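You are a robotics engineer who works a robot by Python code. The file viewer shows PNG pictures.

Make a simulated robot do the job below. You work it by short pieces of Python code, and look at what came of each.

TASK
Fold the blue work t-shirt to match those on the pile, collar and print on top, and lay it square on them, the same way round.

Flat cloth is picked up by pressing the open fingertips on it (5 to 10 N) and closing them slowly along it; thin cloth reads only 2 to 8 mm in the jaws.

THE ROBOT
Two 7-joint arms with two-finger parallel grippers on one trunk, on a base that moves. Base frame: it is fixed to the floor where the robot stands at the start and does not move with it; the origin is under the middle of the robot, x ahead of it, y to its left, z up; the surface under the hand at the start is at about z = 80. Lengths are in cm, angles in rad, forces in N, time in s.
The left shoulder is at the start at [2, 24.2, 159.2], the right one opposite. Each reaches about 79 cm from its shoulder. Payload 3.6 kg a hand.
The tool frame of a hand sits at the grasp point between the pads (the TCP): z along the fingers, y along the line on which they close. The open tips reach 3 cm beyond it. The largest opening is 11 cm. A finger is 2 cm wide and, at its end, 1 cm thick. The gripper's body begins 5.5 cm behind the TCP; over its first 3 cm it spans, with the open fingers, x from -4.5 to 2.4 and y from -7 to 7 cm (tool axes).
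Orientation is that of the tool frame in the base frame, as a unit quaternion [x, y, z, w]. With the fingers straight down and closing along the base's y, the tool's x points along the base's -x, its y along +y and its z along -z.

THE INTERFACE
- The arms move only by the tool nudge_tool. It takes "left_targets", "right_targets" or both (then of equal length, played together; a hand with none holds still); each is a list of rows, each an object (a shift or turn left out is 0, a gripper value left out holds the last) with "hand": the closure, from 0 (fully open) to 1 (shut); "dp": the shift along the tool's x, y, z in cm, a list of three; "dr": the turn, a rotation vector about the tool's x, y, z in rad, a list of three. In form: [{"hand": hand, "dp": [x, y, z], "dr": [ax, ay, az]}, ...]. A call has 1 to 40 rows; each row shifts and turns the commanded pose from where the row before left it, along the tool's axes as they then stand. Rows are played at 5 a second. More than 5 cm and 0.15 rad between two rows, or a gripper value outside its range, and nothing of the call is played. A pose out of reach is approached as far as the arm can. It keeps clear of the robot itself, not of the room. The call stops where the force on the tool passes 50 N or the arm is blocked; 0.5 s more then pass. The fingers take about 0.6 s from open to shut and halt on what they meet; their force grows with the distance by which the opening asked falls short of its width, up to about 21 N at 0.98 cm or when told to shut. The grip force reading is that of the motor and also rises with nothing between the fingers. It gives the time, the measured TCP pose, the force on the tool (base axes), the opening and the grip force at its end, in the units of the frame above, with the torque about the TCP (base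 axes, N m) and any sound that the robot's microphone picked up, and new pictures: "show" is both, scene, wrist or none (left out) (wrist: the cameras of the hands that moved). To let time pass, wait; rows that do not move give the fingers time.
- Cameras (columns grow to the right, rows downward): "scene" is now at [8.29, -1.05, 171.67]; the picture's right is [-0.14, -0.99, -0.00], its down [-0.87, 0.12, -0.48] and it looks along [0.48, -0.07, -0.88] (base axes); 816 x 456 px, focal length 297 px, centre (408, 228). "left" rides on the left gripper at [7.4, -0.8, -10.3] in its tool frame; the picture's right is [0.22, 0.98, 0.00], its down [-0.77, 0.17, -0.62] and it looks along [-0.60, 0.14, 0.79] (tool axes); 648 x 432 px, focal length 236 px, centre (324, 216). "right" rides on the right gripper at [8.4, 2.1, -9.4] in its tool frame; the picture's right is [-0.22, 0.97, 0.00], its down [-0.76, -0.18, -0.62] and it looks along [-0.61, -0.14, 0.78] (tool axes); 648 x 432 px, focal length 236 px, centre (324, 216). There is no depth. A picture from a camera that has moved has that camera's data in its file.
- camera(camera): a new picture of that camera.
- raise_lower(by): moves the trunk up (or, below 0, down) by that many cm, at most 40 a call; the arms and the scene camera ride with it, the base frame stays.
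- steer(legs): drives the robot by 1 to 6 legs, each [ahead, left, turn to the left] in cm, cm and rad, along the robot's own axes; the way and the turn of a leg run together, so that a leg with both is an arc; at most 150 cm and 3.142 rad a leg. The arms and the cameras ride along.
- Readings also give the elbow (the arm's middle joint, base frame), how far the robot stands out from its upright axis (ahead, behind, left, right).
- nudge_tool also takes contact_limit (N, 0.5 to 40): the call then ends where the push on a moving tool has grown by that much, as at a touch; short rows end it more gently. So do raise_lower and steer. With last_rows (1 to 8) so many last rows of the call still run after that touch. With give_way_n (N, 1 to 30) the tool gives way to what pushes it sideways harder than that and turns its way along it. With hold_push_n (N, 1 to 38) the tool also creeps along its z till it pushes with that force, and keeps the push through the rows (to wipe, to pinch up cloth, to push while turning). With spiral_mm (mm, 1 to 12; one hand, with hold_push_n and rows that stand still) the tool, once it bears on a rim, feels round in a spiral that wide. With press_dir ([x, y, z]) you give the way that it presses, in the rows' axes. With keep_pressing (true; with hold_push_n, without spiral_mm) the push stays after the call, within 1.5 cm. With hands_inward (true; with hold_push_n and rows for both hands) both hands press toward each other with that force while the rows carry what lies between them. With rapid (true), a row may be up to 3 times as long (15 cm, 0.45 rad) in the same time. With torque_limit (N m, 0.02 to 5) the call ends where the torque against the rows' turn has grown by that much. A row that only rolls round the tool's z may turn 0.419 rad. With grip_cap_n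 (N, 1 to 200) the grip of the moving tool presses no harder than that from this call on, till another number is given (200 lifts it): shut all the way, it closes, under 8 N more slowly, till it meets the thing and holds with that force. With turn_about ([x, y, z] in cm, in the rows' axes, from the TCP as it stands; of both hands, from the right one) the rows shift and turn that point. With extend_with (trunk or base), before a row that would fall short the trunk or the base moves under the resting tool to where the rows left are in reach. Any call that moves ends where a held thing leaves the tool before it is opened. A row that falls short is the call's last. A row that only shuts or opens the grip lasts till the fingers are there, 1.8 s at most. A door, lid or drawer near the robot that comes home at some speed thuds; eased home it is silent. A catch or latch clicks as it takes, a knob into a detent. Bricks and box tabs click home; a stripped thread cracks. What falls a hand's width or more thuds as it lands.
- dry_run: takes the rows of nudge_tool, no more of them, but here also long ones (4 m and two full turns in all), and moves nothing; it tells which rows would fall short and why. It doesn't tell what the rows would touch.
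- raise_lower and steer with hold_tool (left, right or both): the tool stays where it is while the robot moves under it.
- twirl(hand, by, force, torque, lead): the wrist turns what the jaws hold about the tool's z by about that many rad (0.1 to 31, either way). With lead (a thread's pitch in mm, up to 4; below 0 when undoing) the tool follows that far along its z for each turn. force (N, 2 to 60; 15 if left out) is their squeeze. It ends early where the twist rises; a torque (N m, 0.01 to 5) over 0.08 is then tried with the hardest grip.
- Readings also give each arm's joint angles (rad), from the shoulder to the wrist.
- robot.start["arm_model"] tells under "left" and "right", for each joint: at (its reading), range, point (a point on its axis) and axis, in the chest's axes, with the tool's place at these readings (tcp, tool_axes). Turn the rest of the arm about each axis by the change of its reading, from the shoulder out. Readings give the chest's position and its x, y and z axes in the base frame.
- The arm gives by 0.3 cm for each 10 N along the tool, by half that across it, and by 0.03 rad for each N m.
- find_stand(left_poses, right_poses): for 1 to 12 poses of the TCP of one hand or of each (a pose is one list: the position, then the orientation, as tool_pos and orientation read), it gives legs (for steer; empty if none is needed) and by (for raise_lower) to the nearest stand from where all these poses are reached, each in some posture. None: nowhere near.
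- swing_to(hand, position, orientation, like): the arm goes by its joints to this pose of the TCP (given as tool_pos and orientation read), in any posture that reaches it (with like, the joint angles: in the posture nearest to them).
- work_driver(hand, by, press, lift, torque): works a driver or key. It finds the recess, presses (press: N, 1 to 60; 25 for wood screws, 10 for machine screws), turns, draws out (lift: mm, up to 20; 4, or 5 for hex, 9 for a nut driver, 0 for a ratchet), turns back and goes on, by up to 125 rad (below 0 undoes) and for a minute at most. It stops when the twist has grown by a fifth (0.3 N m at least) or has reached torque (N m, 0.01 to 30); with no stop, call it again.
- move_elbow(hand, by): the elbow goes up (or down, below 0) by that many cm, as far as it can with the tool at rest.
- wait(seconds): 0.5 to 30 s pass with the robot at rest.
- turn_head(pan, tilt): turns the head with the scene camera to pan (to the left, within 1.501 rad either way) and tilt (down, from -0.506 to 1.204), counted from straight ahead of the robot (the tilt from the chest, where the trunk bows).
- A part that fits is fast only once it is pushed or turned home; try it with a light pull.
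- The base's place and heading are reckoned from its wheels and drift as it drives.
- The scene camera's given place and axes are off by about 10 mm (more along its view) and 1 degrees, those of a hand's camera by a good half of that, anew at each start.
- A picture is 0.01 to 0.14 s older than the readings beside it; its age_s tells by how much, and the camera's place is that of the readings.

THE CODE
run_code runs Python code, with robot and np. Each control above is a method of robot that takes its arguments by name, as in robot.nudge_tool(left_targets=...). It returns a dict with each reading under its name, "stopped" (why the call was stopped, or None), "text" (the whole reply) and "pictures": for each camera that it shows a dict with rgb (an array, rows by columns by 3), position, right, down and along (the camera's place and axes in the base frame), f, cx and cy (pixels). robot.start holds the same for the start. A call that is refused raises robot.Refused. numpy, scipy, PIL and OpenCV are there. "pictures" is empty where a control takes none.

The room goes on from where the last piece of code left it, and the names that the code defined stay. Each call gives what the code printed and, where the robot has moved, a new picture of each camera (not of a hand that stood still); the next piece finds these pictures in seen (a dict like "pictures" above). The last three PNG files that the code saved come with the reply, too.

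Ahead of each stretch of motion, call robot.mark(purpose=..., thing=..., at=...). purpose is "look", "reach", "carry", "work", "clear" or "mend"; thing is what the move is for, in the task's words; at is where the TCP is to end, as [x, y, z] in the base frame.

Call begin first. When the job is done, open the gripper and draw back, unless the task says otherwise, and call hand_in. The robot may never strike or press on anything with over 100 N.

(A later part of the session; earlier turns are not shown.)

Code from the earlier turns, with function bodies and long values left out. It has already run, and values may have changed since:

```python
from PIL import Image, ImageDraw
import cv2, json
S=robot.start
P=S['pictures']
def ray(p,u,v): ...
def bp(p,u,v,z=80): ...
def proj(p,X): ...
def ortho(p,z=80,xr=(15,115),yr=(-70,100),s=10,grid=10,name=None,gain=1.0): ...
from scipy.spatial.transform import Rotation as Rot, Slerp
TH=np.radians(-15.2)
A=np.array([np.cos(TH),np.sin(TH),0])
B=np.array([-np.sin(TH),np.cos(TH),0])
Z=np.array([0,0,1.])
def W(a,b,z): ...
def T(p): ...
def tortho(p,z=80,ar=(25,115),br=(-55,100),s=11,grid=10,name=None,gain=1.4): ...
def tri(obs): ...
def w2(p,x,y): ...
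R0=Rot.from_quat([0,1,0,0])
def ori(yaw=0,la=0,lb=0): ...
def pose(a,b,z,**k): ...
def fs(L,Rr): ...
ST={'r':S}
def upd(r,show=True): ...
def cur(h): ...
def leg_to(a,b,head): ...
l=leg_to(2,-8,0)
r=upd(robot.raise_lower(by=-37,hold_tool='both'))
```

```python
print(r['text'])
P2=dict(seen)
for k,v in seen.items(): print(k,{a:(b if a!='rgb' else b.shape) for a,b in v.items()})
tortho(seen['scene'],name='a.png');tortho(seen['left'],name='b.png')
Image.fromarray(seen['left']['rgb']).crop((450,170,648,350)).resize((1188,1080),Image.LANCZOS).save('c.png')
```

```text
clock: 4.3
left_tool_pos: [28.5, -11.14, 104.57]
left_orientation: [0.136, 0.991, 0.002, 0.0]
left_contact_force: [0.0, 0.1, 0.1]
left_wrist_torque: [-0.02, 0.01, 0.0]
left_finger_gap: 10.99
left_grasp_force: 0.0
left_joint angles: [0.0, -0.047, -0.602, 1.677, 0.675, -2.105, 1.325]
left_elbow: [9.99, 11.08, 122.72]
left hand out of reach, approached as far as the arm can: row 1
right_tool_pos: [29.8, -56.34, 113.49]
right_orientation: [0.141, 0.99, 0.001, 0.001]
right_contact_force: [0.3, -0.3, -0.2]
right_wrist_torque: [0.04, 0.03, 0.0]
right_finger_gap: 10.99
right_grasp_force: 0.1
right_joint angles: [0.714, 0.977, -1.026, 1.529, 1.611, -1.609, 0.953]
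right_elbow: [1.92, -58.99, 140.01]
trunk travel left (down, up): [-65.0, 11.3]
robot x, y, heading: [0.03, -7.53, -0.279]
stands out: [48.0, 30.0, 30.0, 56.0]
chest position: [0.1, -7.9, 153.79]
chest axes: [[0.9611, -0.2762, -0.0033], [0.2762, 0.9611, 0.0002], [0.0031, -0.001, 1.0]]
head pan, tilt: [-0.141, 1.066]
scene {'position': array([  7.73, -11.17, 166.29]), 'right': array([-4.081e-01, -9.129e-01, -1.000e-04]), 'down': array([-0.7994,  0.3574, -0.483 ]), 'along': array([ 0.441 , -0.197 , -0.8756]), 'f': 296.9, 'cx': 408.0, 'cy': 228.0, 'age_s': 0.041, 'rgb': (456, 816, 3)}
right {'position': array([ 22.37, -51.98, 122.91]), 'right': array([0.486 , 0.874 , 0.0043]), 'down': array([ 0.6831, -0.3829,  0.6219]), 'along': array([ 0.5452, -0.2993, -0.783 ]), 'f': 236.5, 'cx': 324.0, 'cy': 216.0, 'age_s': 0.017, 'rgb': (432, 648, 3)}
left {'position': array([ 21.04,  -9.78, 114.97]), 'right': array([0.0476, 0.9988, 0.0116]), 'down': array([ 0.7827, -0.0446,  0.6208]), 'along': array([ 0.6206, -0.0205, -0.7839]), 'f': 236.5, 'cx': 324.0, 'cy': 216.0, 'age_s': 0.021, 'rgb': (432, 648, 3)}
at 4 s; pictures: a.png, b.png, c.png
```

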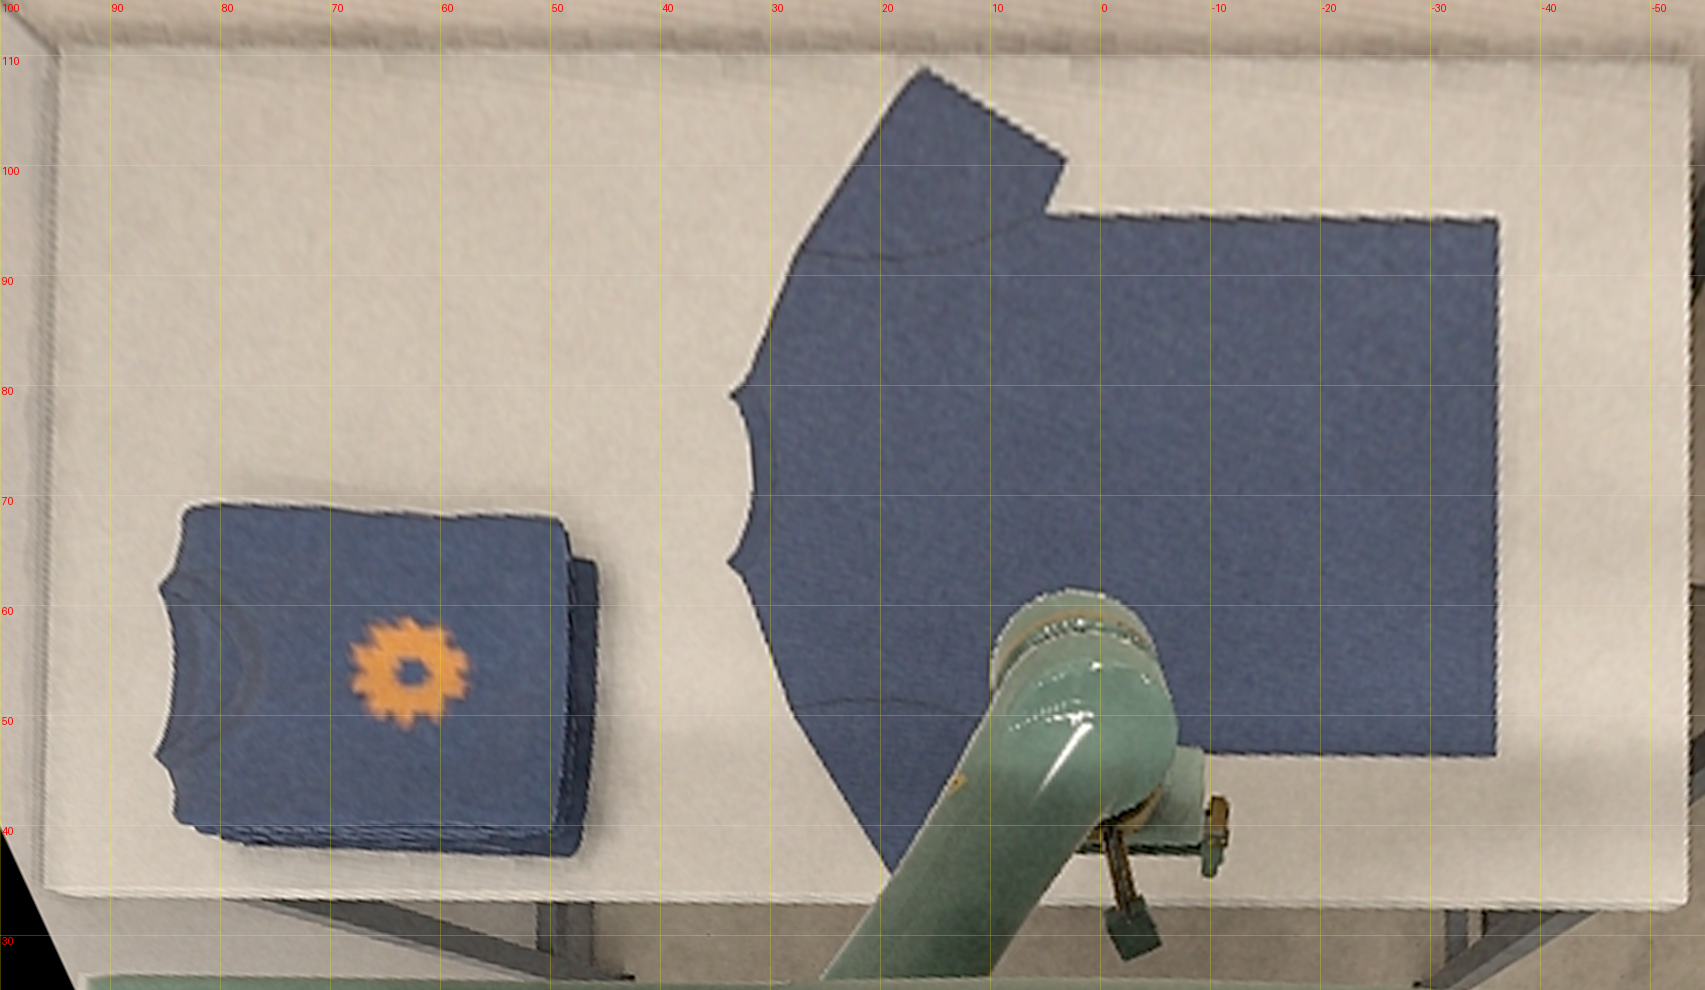

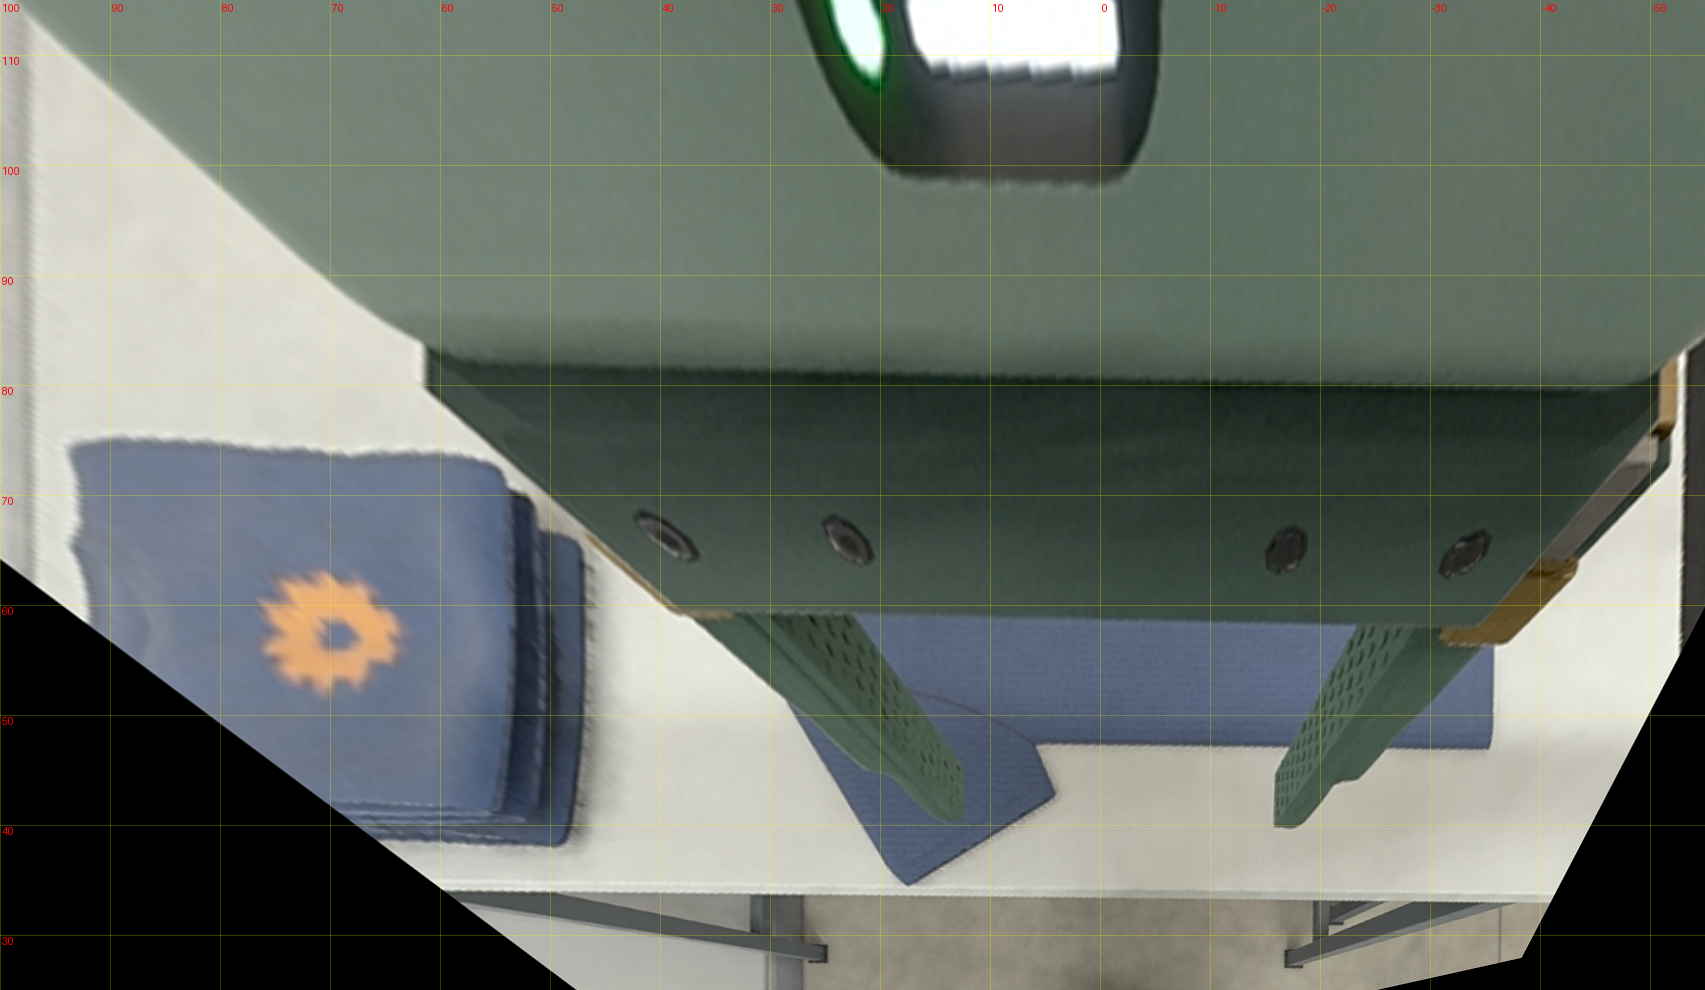

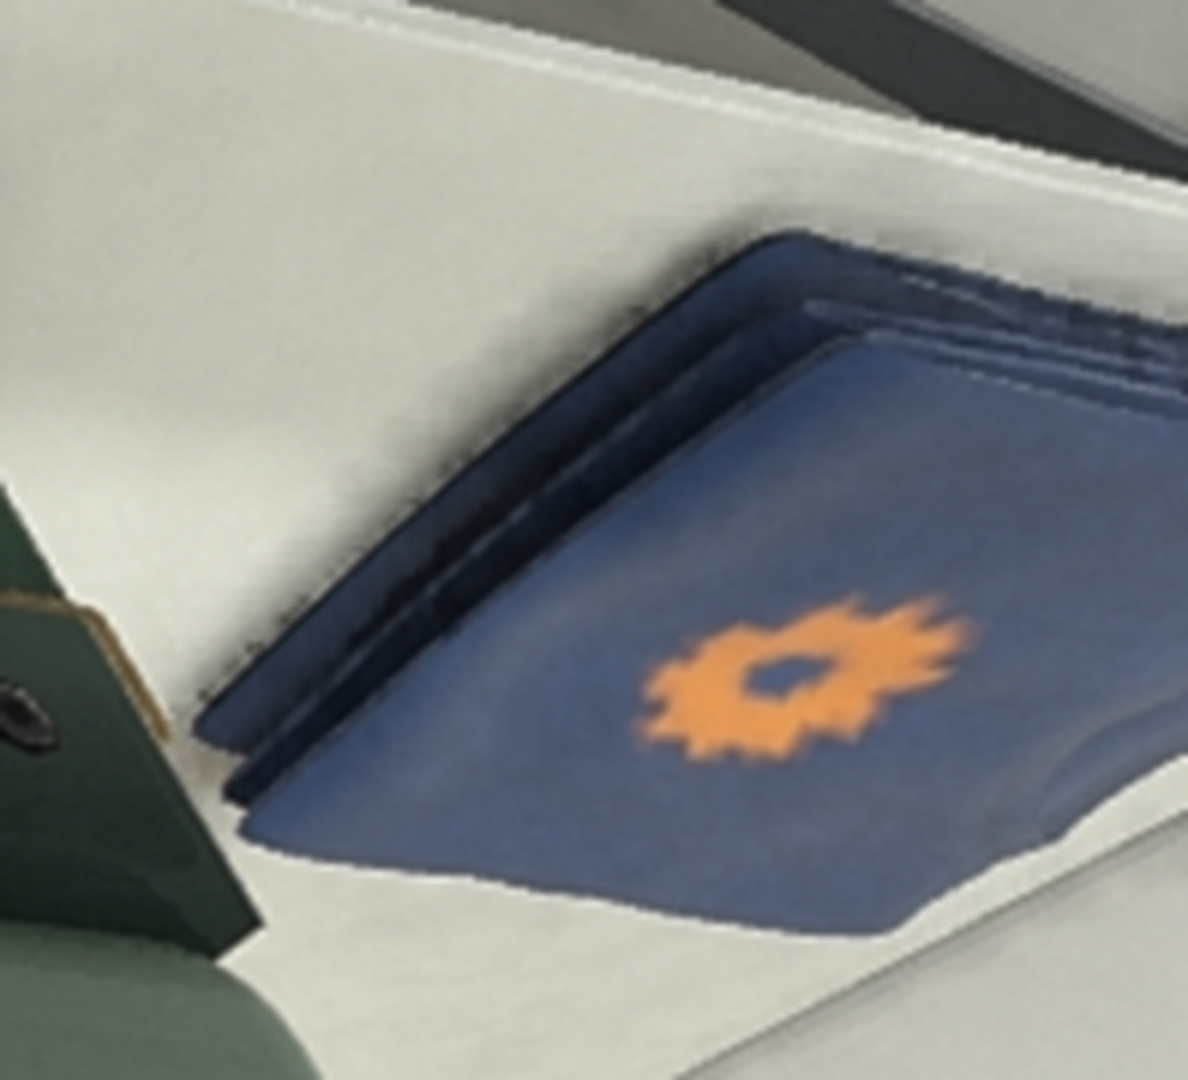

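```python
def rows_from(h,poses):
    p,R=cur(h); out=[]
    for q,Q,g in poses:
        d={'dp':[float(x) for x in R.inv().apply(np.array(q)-p)],'dr':[float(x) for x in (R.inv()*Q).as_rotvec()]}
        if g is not None: d['hand']=float(np.clip(g,0,1))
        out.append(d); p,R=np.array(q),Q
    return out
def ease(n):
    t=np.arange(1,n+1)/n; return 0.5*t+0.5*(0.5-0.5*np.cos(np.pi*t))
from scipy.interpolate import CubicSpline,PchipInterpolator
def gcl(gap): return 1-gap/11.0
def path(h,wps,n,g0=None,g1=None,start=None):
    # wps: list of (abz, Rot); smooth curve from the current pose
    p,R=cur(h) if start is None else start
    pts=np.array([p]+[W(*w[0]) for w in wps]); Rs=Rot.concatenate([R]+[w[1] for w in wps])
    seg=np.linalg.norm(np.diff(pts,axis=0),axis=1)+np.array([(Rs[i].inv()*Rs[i+1]).magnitude() for i in range(len(wps))])*12+1e-3
    s=np.r_[0,np.cumsum(seg)];s/=s[-1]
    t=np.clip(ease(n),0,1); f=PchipInterpolator(s,pts); sl=Slerp(s,Rs)
    return [(f(x),sl(x),None if g1 is None else g0+(g1-g0)*x) for x in t]
def mk(L=None,Rr=None):
    k={}
    if L is not None:k['left_targets']=rows_from('left',L)
    if Rr is not None:k['right_targets']=rows_from('right',Rr)
    for v in k.values():
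        m=max(np.linalg.norm(x['dp']) for x in v); mr=max(np.linalg.norm(x['dr']) for x in v)
        if m>5 or mr>0.15: print('ROW too long',m,mr)
    return k
def dry(L=None,Rr=None):
    r=robot.dry_run(**mk(L,Rr)); print(r['text']); return r
def notes(r):
    for l in r['text'].split('\n'):
        if not any(l.startswith(x) for x in ('clock','left_','right_','trunk travel','robot x','stands out','chest ','head pan')): print('  >>',l)
def go(L=None,Rr=None,**kw):
    r=upd(robot.nudge_tool(**mk(L,Rr),**kw)); notes(r); return r
G=gcl(6.0)
L=path('left',[((38.6,15.4,97),ori())],10,0,G); Rr=path('right',[((48.6,-31.2,98),ori())],10,0,G)
d=dry(L,Rr)
```

```text
every row is in reach
at 4 s; pictures: scene
```

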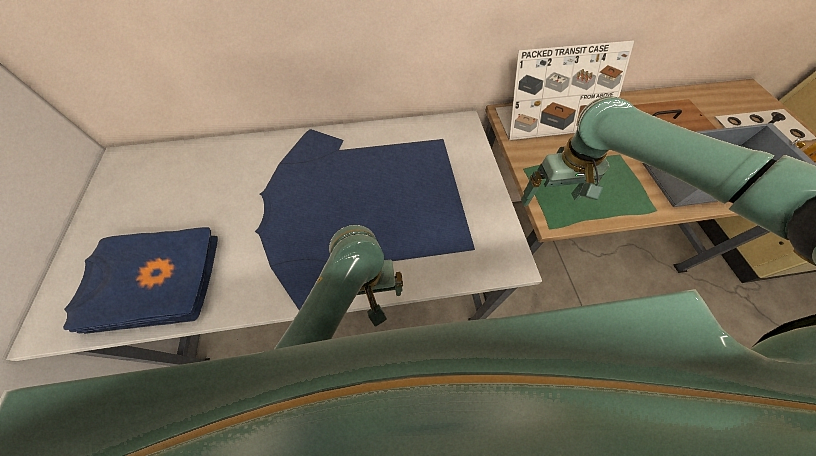

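```python
robot.mark(purpose='reach',thing='blue work t-shirt (near sleeve and hem corner)',at=list(W(38.6,15.4,97)))
r=go(L,Rr)
r=upd(robot.raise_lower(by=-29,hold_tool='both'));notes(r)
```

```text
stopped None t 6.9 base [0.03, -7.53, -0.279] T [ 2.  -7.3] chest [0.06, -7.92, 153.79] out [53.0, 30.0, 38.0, 39.0]
  left abz [38.62 15.46 96.98] zaxis [-0. -0. -1.] F [ 0.1 -0.2 -0.1] gap 6.02 grip 0.0 elbow [ 12.  24. 124.] q [ 0.17  0.28 -0.42  1.32  0.83 -1.65  0.83]
  right abz [ 48.49 -31.27  97.94] zaxis [-0.  0. -1.] F [-0.1 -0.   0. ] gap 6.02 grip 0.0 elbow [ 25. -39. 132.] q [ 0.73  0.31 -1.12  0.76  1.26 -1.28  0.77]
  >> left joints allow a turn about the tool's z of: [4.189, -2.094]
  >> right joints allow a turn about the tool's z of: [2.269, -3.665]
stopped None t 11.8 base [0.03, -7.53, -0.279] T [ 2.  -7.3] chest [3.39, -8.83, 124.76] out [52.0, 30.0, 52.0, 52.0]
  left abz [38.58 15.48 97.03] zaxis [ 0. -0. -1.] F [ 0.1 -0.2  0. ] gap 6.02 grip 0.0 elbow [ 22.  36. 105.] q [ 0.6   0.74 -0.6   2.23  2.2  -2.74  2.16]
  right abz [ 48.56 -31.2   98.  ] zaxis [-0.  0. -1.] F [ 0.2  0.1 -0.2] gap 6.02 grip 0.1 elbow [ 29. -52. 114.] q [ 1.15  0.77 -1.12  1.79  1.96 -2.13  1.63]
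at 12 s; pictures: scene, right, left
```

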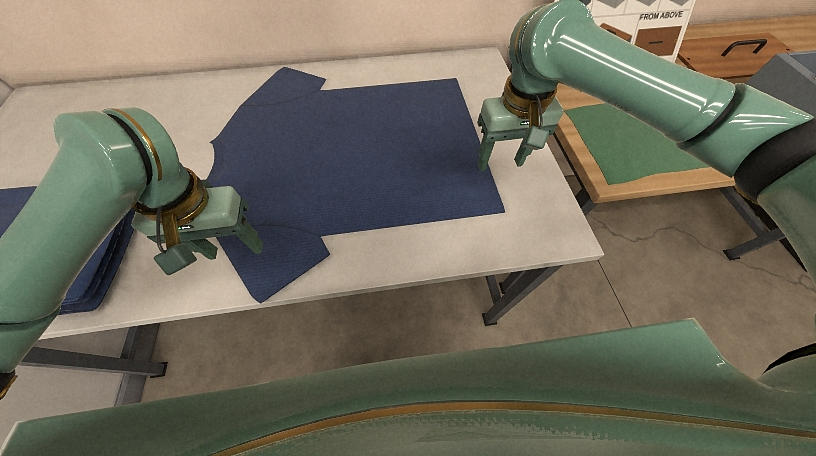

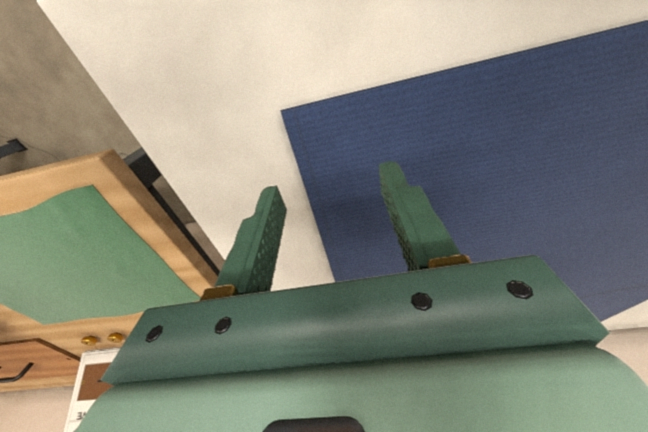

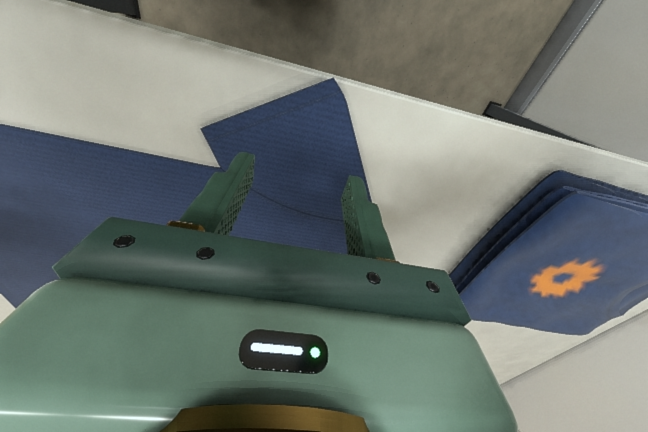

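```python
print(r['chest axes'],r['trunk travel left (down, up)'])
P3=dict(seen)
def camtool(p,rr,h):
    t=np.array(rr[h+'_tool_pos']);R=Rot.from_quat(rr[h+'_orientation'])
    return np.round(R.inv().apply(p['position']-t),2),np.round(R.inv().apply(p['along']),3)
for h in('left','right'): print(h,camtool(P[h],S,h),camtool(P3[h],r,h))
def tips(h,p,gap=None,name=None,k=3):
    t,R=cur(h); g=ST['r'][h+'_finger_gap'] if gap is None else gap
    im=Image.fromarray(p['rgb']).resize((648*k,432*k),Image.LANCZOS);d=ImageDraw.Draw(im)
    for s in(-1,1):
        q=[proj(p,t+R.apply([x,s*(g/2+y),3]))*k for x,y in((-1,0),(1,0),(1,1),(-1,1),(-1,0))]
        d.line([tuple(u) for u in q],fill=(255,0,0))
    if name: im.save(name)
    return im
a=tips('left',P3['left']).crop((500,150,1300,800));b=tips('right',P3['right']).crop((600,200,1400,850))
c=Image.new('RGB',(1600,650));c.paste(a,(0,0));c.paste(b,(800,0));c.save('a.png')
a=tortho(P3['left'],z=80.3,ar=(28,58),br=(-5,30),s=24,grid=5);b=tortho(P3['right'],z=80.3,ar=(33,63),br=(-48,-13),s=24,grid=5)
c=Image.new('RGB',(1700,720));c.paste(a,(0,0));c.paste(b,(850,0));c.save('b.png')
tortho(P3['scene'],z=80.3,name='c.png')
```

```text
[[0.9564, -0.2748, -0.0985], [0.2762, 0.9611, 0.0], [0.0947, -0.0272, 0.9951]] [-36.0, 40.3]
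left (array([  7.42,  -0.8 , -10.23]), array([-0.602,  0.143,  0.785])) (array([  7.75,  -0.22, -10.58]), array([-0.603,  0.151,  0.783]))
right (array([ 8.5 ,  2.06, -9.37]), array([-0.605, -0.137,  0.784])) (array([ 8.15,  1.93, -9.45]), array([-0.606, -0.137,  0.784]))
at 12 s; pictures: a.png, b.png, c.png
```

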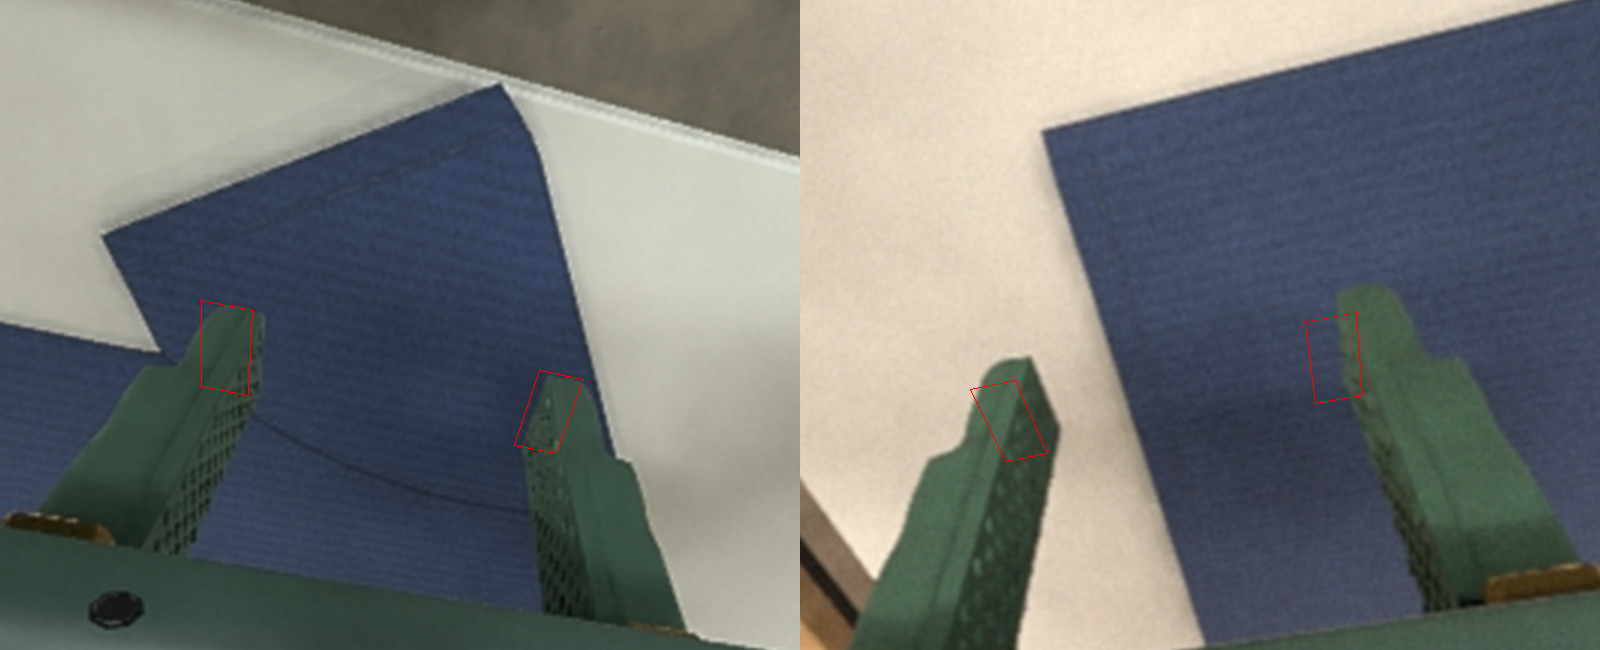

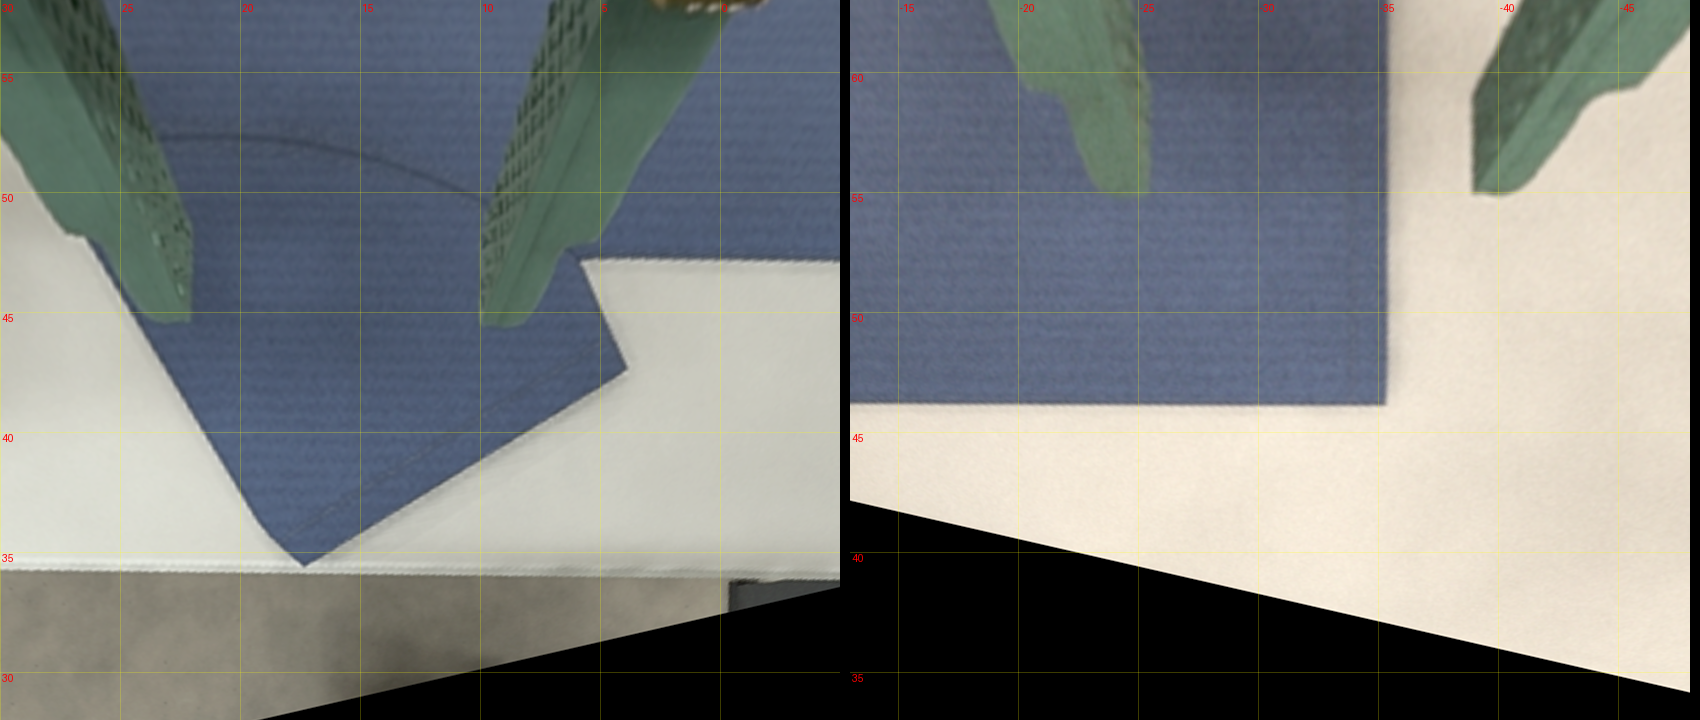

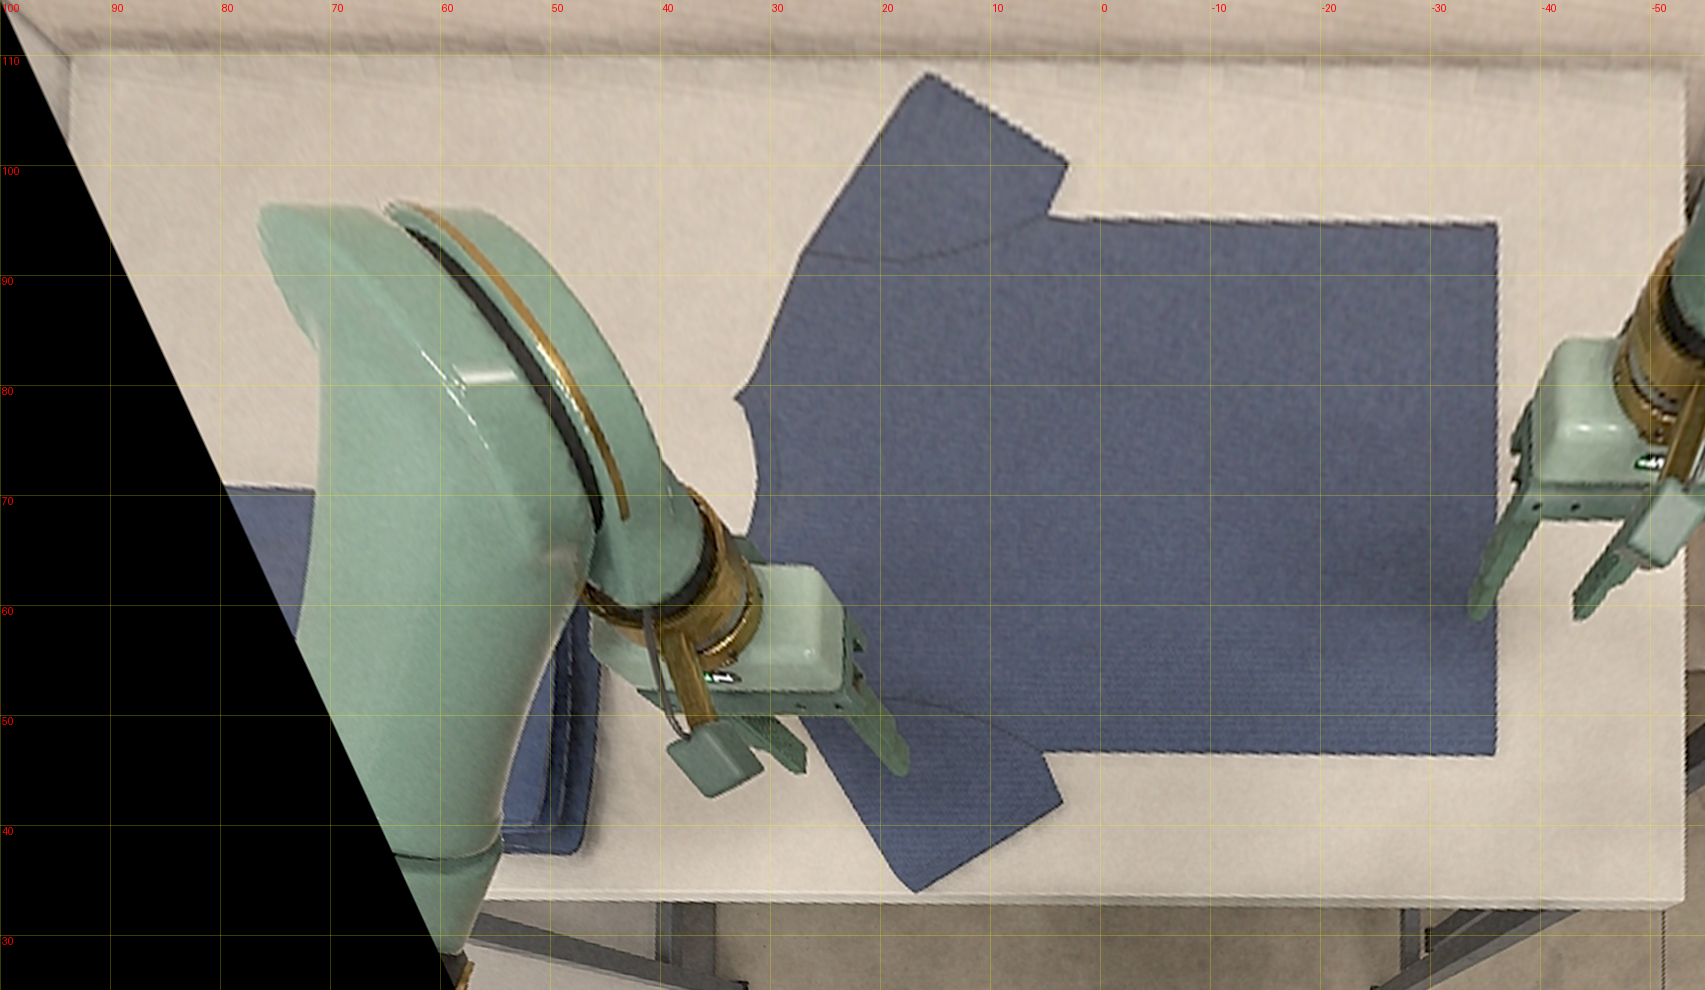

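```python
def seq(h,wps,step=3.0,rstep=0.12):
    p,R=cur(h);out=[]
    for w,Q in wps:
        out.append((W(*w),Q,None))
    return out
def drylong(Lw=None,Rw=None):
    k={}
    if Lw:k['left_targets']=rows_from('left',seq('left',Lw))
    if Rw:k['right_targets']=rows_from('right',seq('right',Rw))
    print(robot.dry_run(**k)['text'])
for la in (0,15,-15):
  print(la)
  drylong([((38.8,15.6,83.3),ori()),((35,15.6,88),ori(la=la/2)),((28,15.6,89),ori(la=la)),((24,15.6,90),ori(la=la)),((20.5,15.6,90),ori(la=la)),((28,15.6,97),ori()),((39,15.6,101),ori()),((50,15.6,97),ori(la=-10)),((57,15.6,86),ori(la=-20))],
        [((48.3,-31.3,83.3),ori()),((44,-28.3,86),ori()),((37,-28.3,87),ori()),((33,-28.3,87),ori()),((29.5,-28.3,87),ori()),((33,-28.3,90),ori()),((39,-28.3,91),ori()),((44,-28.3,90),ori(la=-10)),((48,-28.3,85),ori(la=-20))])
```

```text
0
left hand would fall short: row 4, 5, 6 (row 4: joint 4 at its end (1 is at the shoulder); short by 2.2 cm and 0.0 rad; another posture of the arm reaches the last pose; with extend_with the robot looks for a place from which the rows are in reach)
15
left hand would fall short: row 3, 4, 5, 6, 7 (row 3: joint 4 at its end (1 is at the shoulder); short by 1.4 cm and 0.017 rad; another posture of the arm reaches the last pose; with extend_with the robot looks for a place from which the rows are in reach)
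-15
left hand would fall short: row 5, 6 (row 5: joint 4 at its end (1 is at the shoulder); short by 0.5 cm and 0.0 rad; another posture of the arm reaches the last pose; with extend_with the robot looks for a place from which the rows are in reach)
at 12 s; pictures: scene
```

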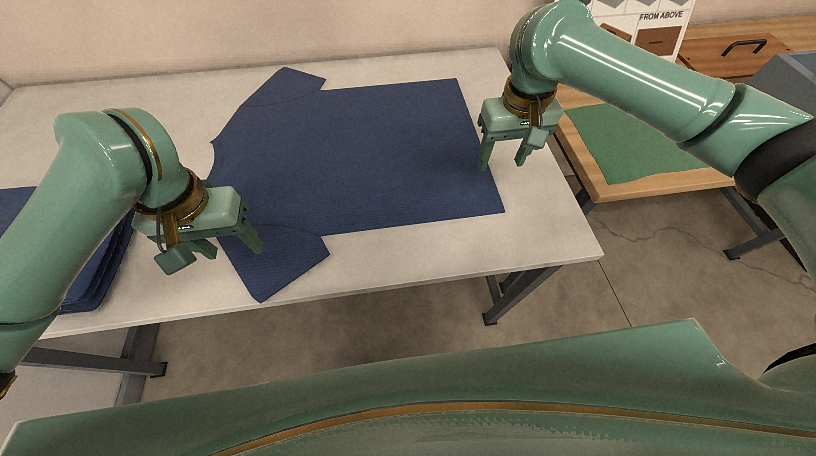

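```python
robot.mark(purpose='reach',thing='blue work t-shirt (near sleeve and hem corner)',at=list(W(38.9,15.6,83.3)))
r=go(path('left',[((38.9,15.6,84.5),ori())],7),path('right',[((48.3,-31.3,84.5),ori())],7))
still=[{'dp':[0,0,0]}]*7
r=upd(robot.nudge_tool(left_targets=still,right_targets=still,hold_push_n=7));notes(r)
```

```text
stopped None t 13.7 base [0.03, -7.53, -0.279] T [ 2.  -7.3] chest [3.43, -8.85, 124.66] out [52.0, 30.0, 47.0, 49.0]
  left abz [38.85 15.58 84.49] zaxis [-0.  0. -1.] F [ 0.  -0.1  0.2] gap 6.02 grip 0.0 elbow [16. 32. 98.] q [ 0.29  0.58 -0.51  2.    1.46 -2.31  1.53]
  right abz [ 48.28 -31.27  84.42] zaxis [-0.  0. -1.] F [ 0.  -0.1 -0.1] gap 6.02 grip 0.0 elbow [ 26. -50. 107.] q [ 0.87  0.68 -1.09  1.6   1.55 -1.82  1.34]
  >> left joints allow a turn about the tool's z of: [4.538, -1.92]
  >> right joints allow a turn about the tool's z of: [1.571, -4.363]
stopped None t 15.2 base [0.03, -7.53, -0.279] T [ 2.  -7.3] chest [3.3, -8.83, 124.69] out [52.0, 30.0, 47.0, 49.0]
  left abz [38.89 15.65 83.36] zaxis [ 0.  0. -1.] F [-0.6  0.6  8.5] gap 6.02 grip 0.0 elbow [15. 32. 98.] q [ 0.27  0.56 -0.51  1.97  1.41 -2.26  1.48]
  right abz [ 48.32 -31.33  83.35] zaxis [ 0. -0. -1.] F [ 0.4 -0.9  7.1] gap 6.02 grip 0.1 elbow [ 26. -49. 106.] q [ 0.86  0.66 -1.09  1.56  1.52 -1.8   1.32]
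  >> left joints allow a turn about the tool's z of: [4.538, -1.92]
  >> right joints allow a turn about the tool's z of: [1.571, -4.189]
at 15 s; pictures: scene, right, left
```

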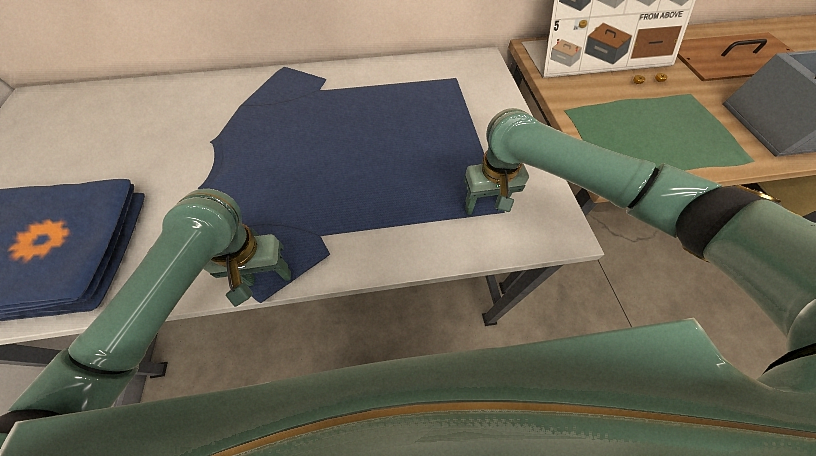

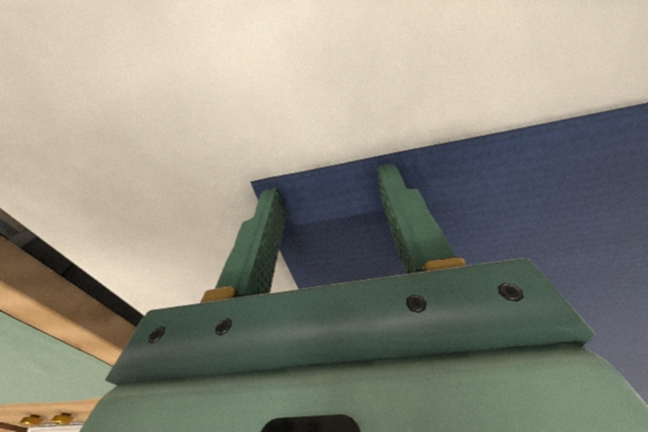

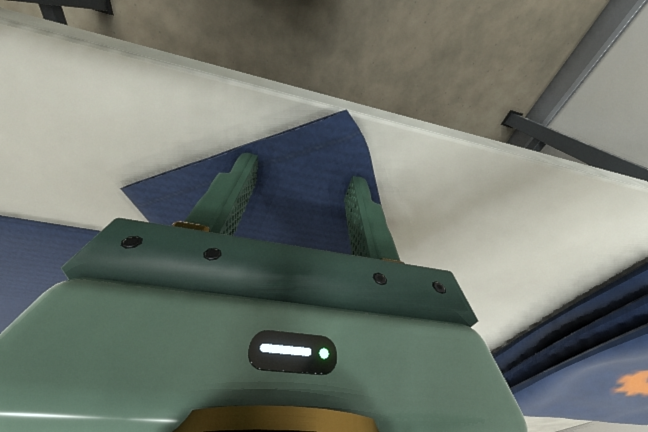

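```python
def pinchrows(g0,shift,n=10):
    return [{'hand':float(g0+(1-g0)*(i+1)/n),'dp':[0,float(shift/n),0]} for i in range(n)]+[{'hand':1.0,'dp':[0,0,0]}]*2
robot.mark(purpose='work',thing='blue work t-shirt: pinch the near side',at=list(W(38.9,15.6,83.3)))
r=upd(robot.nudge_tool(left_targets=pinchrows(G,0),right_targets=pinchrows(G,2.7),hold_push_n=7));notes(r)
```

```text
stopped None t 17.8 base [0.03, -7.53, -0.279] T [ 2.  -7.3] chest [3.29, -8.86, 124.67] out [52.0, 30.0, 47.0, 47.0]
  left abz [38.88 15.6  83.36] zaxis [ 0. -0. -1.] F [-0.7 -1.3  8.9] gap 0.46 grip 21.1 elbow [15. 32. 98.] q [ 0.27  0.56 -0.51  1.97  1.41 -2.26  1.48]
  right abz [ 48.38 -28.71  83.34] zaxis [ 0.   -0.01 -1.  ] F [ 0.1 -1.5  7.4] gap 0.68 grip 2.5 elbow [ 27. -48. 106.] q [ 0.87  0.6  -1.12  1.56  1.51 -1.82  1.38]
  >> left joints allow a turn about the tool's z of: [4.538, -1.92]
  >> right joints allow a turn about the tool's z of: [1.571, -4.363]
at 18 s; pictures: scene, right, left
```

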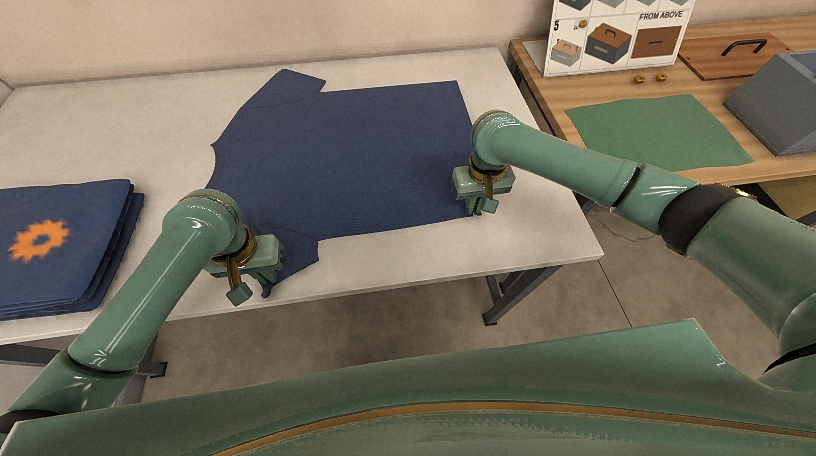

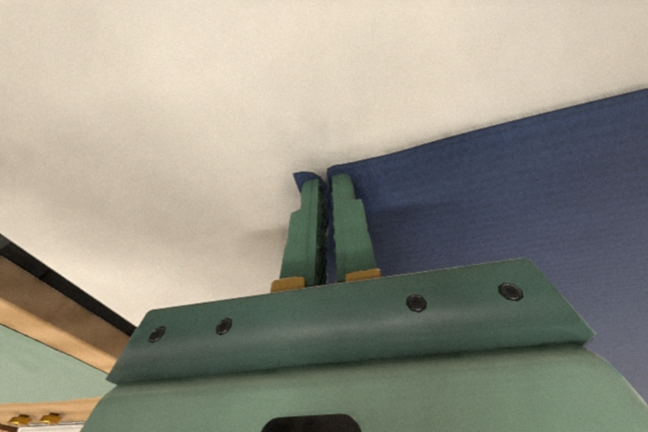

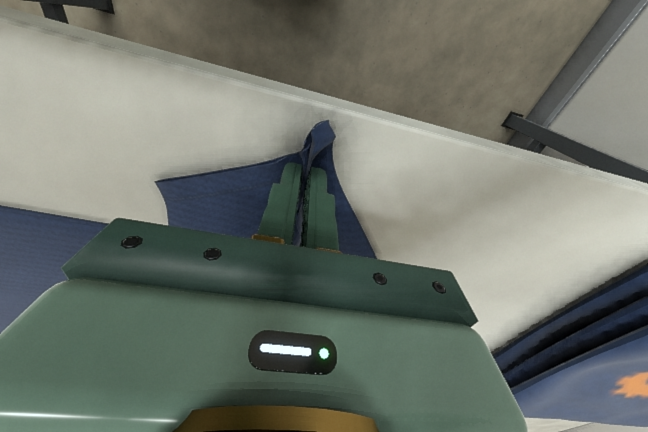

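```python
r=upd(robot.wait(seconds=0.5))
tortho(seen['scene'],z=80.3,name='a.png')
a=Image.fromarray(seen['left']['rgb']).crop((140,100,400,280)).resize((1040,720),Image.LANCZOS);b=Image.fromarray(seen['right']['rgb']).crop((240,130,420,310)).resize((720,720),Image.LANCZOS)
c=Image.new('RGB',(1760,720));c.paste(a,(0,0));c.paste(b,(1040,0));c.save('b.png')
```

```text
stopped None t 18.3 base [0.03, -7.53, -0.279] T [ 2.  -7.3] chest [3.3, -8.86, 124.67] out [52.0, 30.0, 47.0, 48.0]
  left abz [38.88 15.6  83.36] zaxis [ 0. -0. -1.] F [-0.6 -1.2  8.6] gap 0.46 grip 20.2 elbow [15. 32. 98.] q [ 0.27  0.56 -0.51  1.97  1.41 -2.26  1.48]
  right abz [ 48.38 -28.71  83.34] zaxis [ 0.   -0.01 -1.  ] F [-0.1 -1.6  7.7] gap 0.68 grip 2.7 elbow [ 27. -48. 106.] q [ 0.87  0.6  -1.12  1.56  1.51 -1.82  1.38]
at 18 s; pictures: scene, a.png, b.png
```

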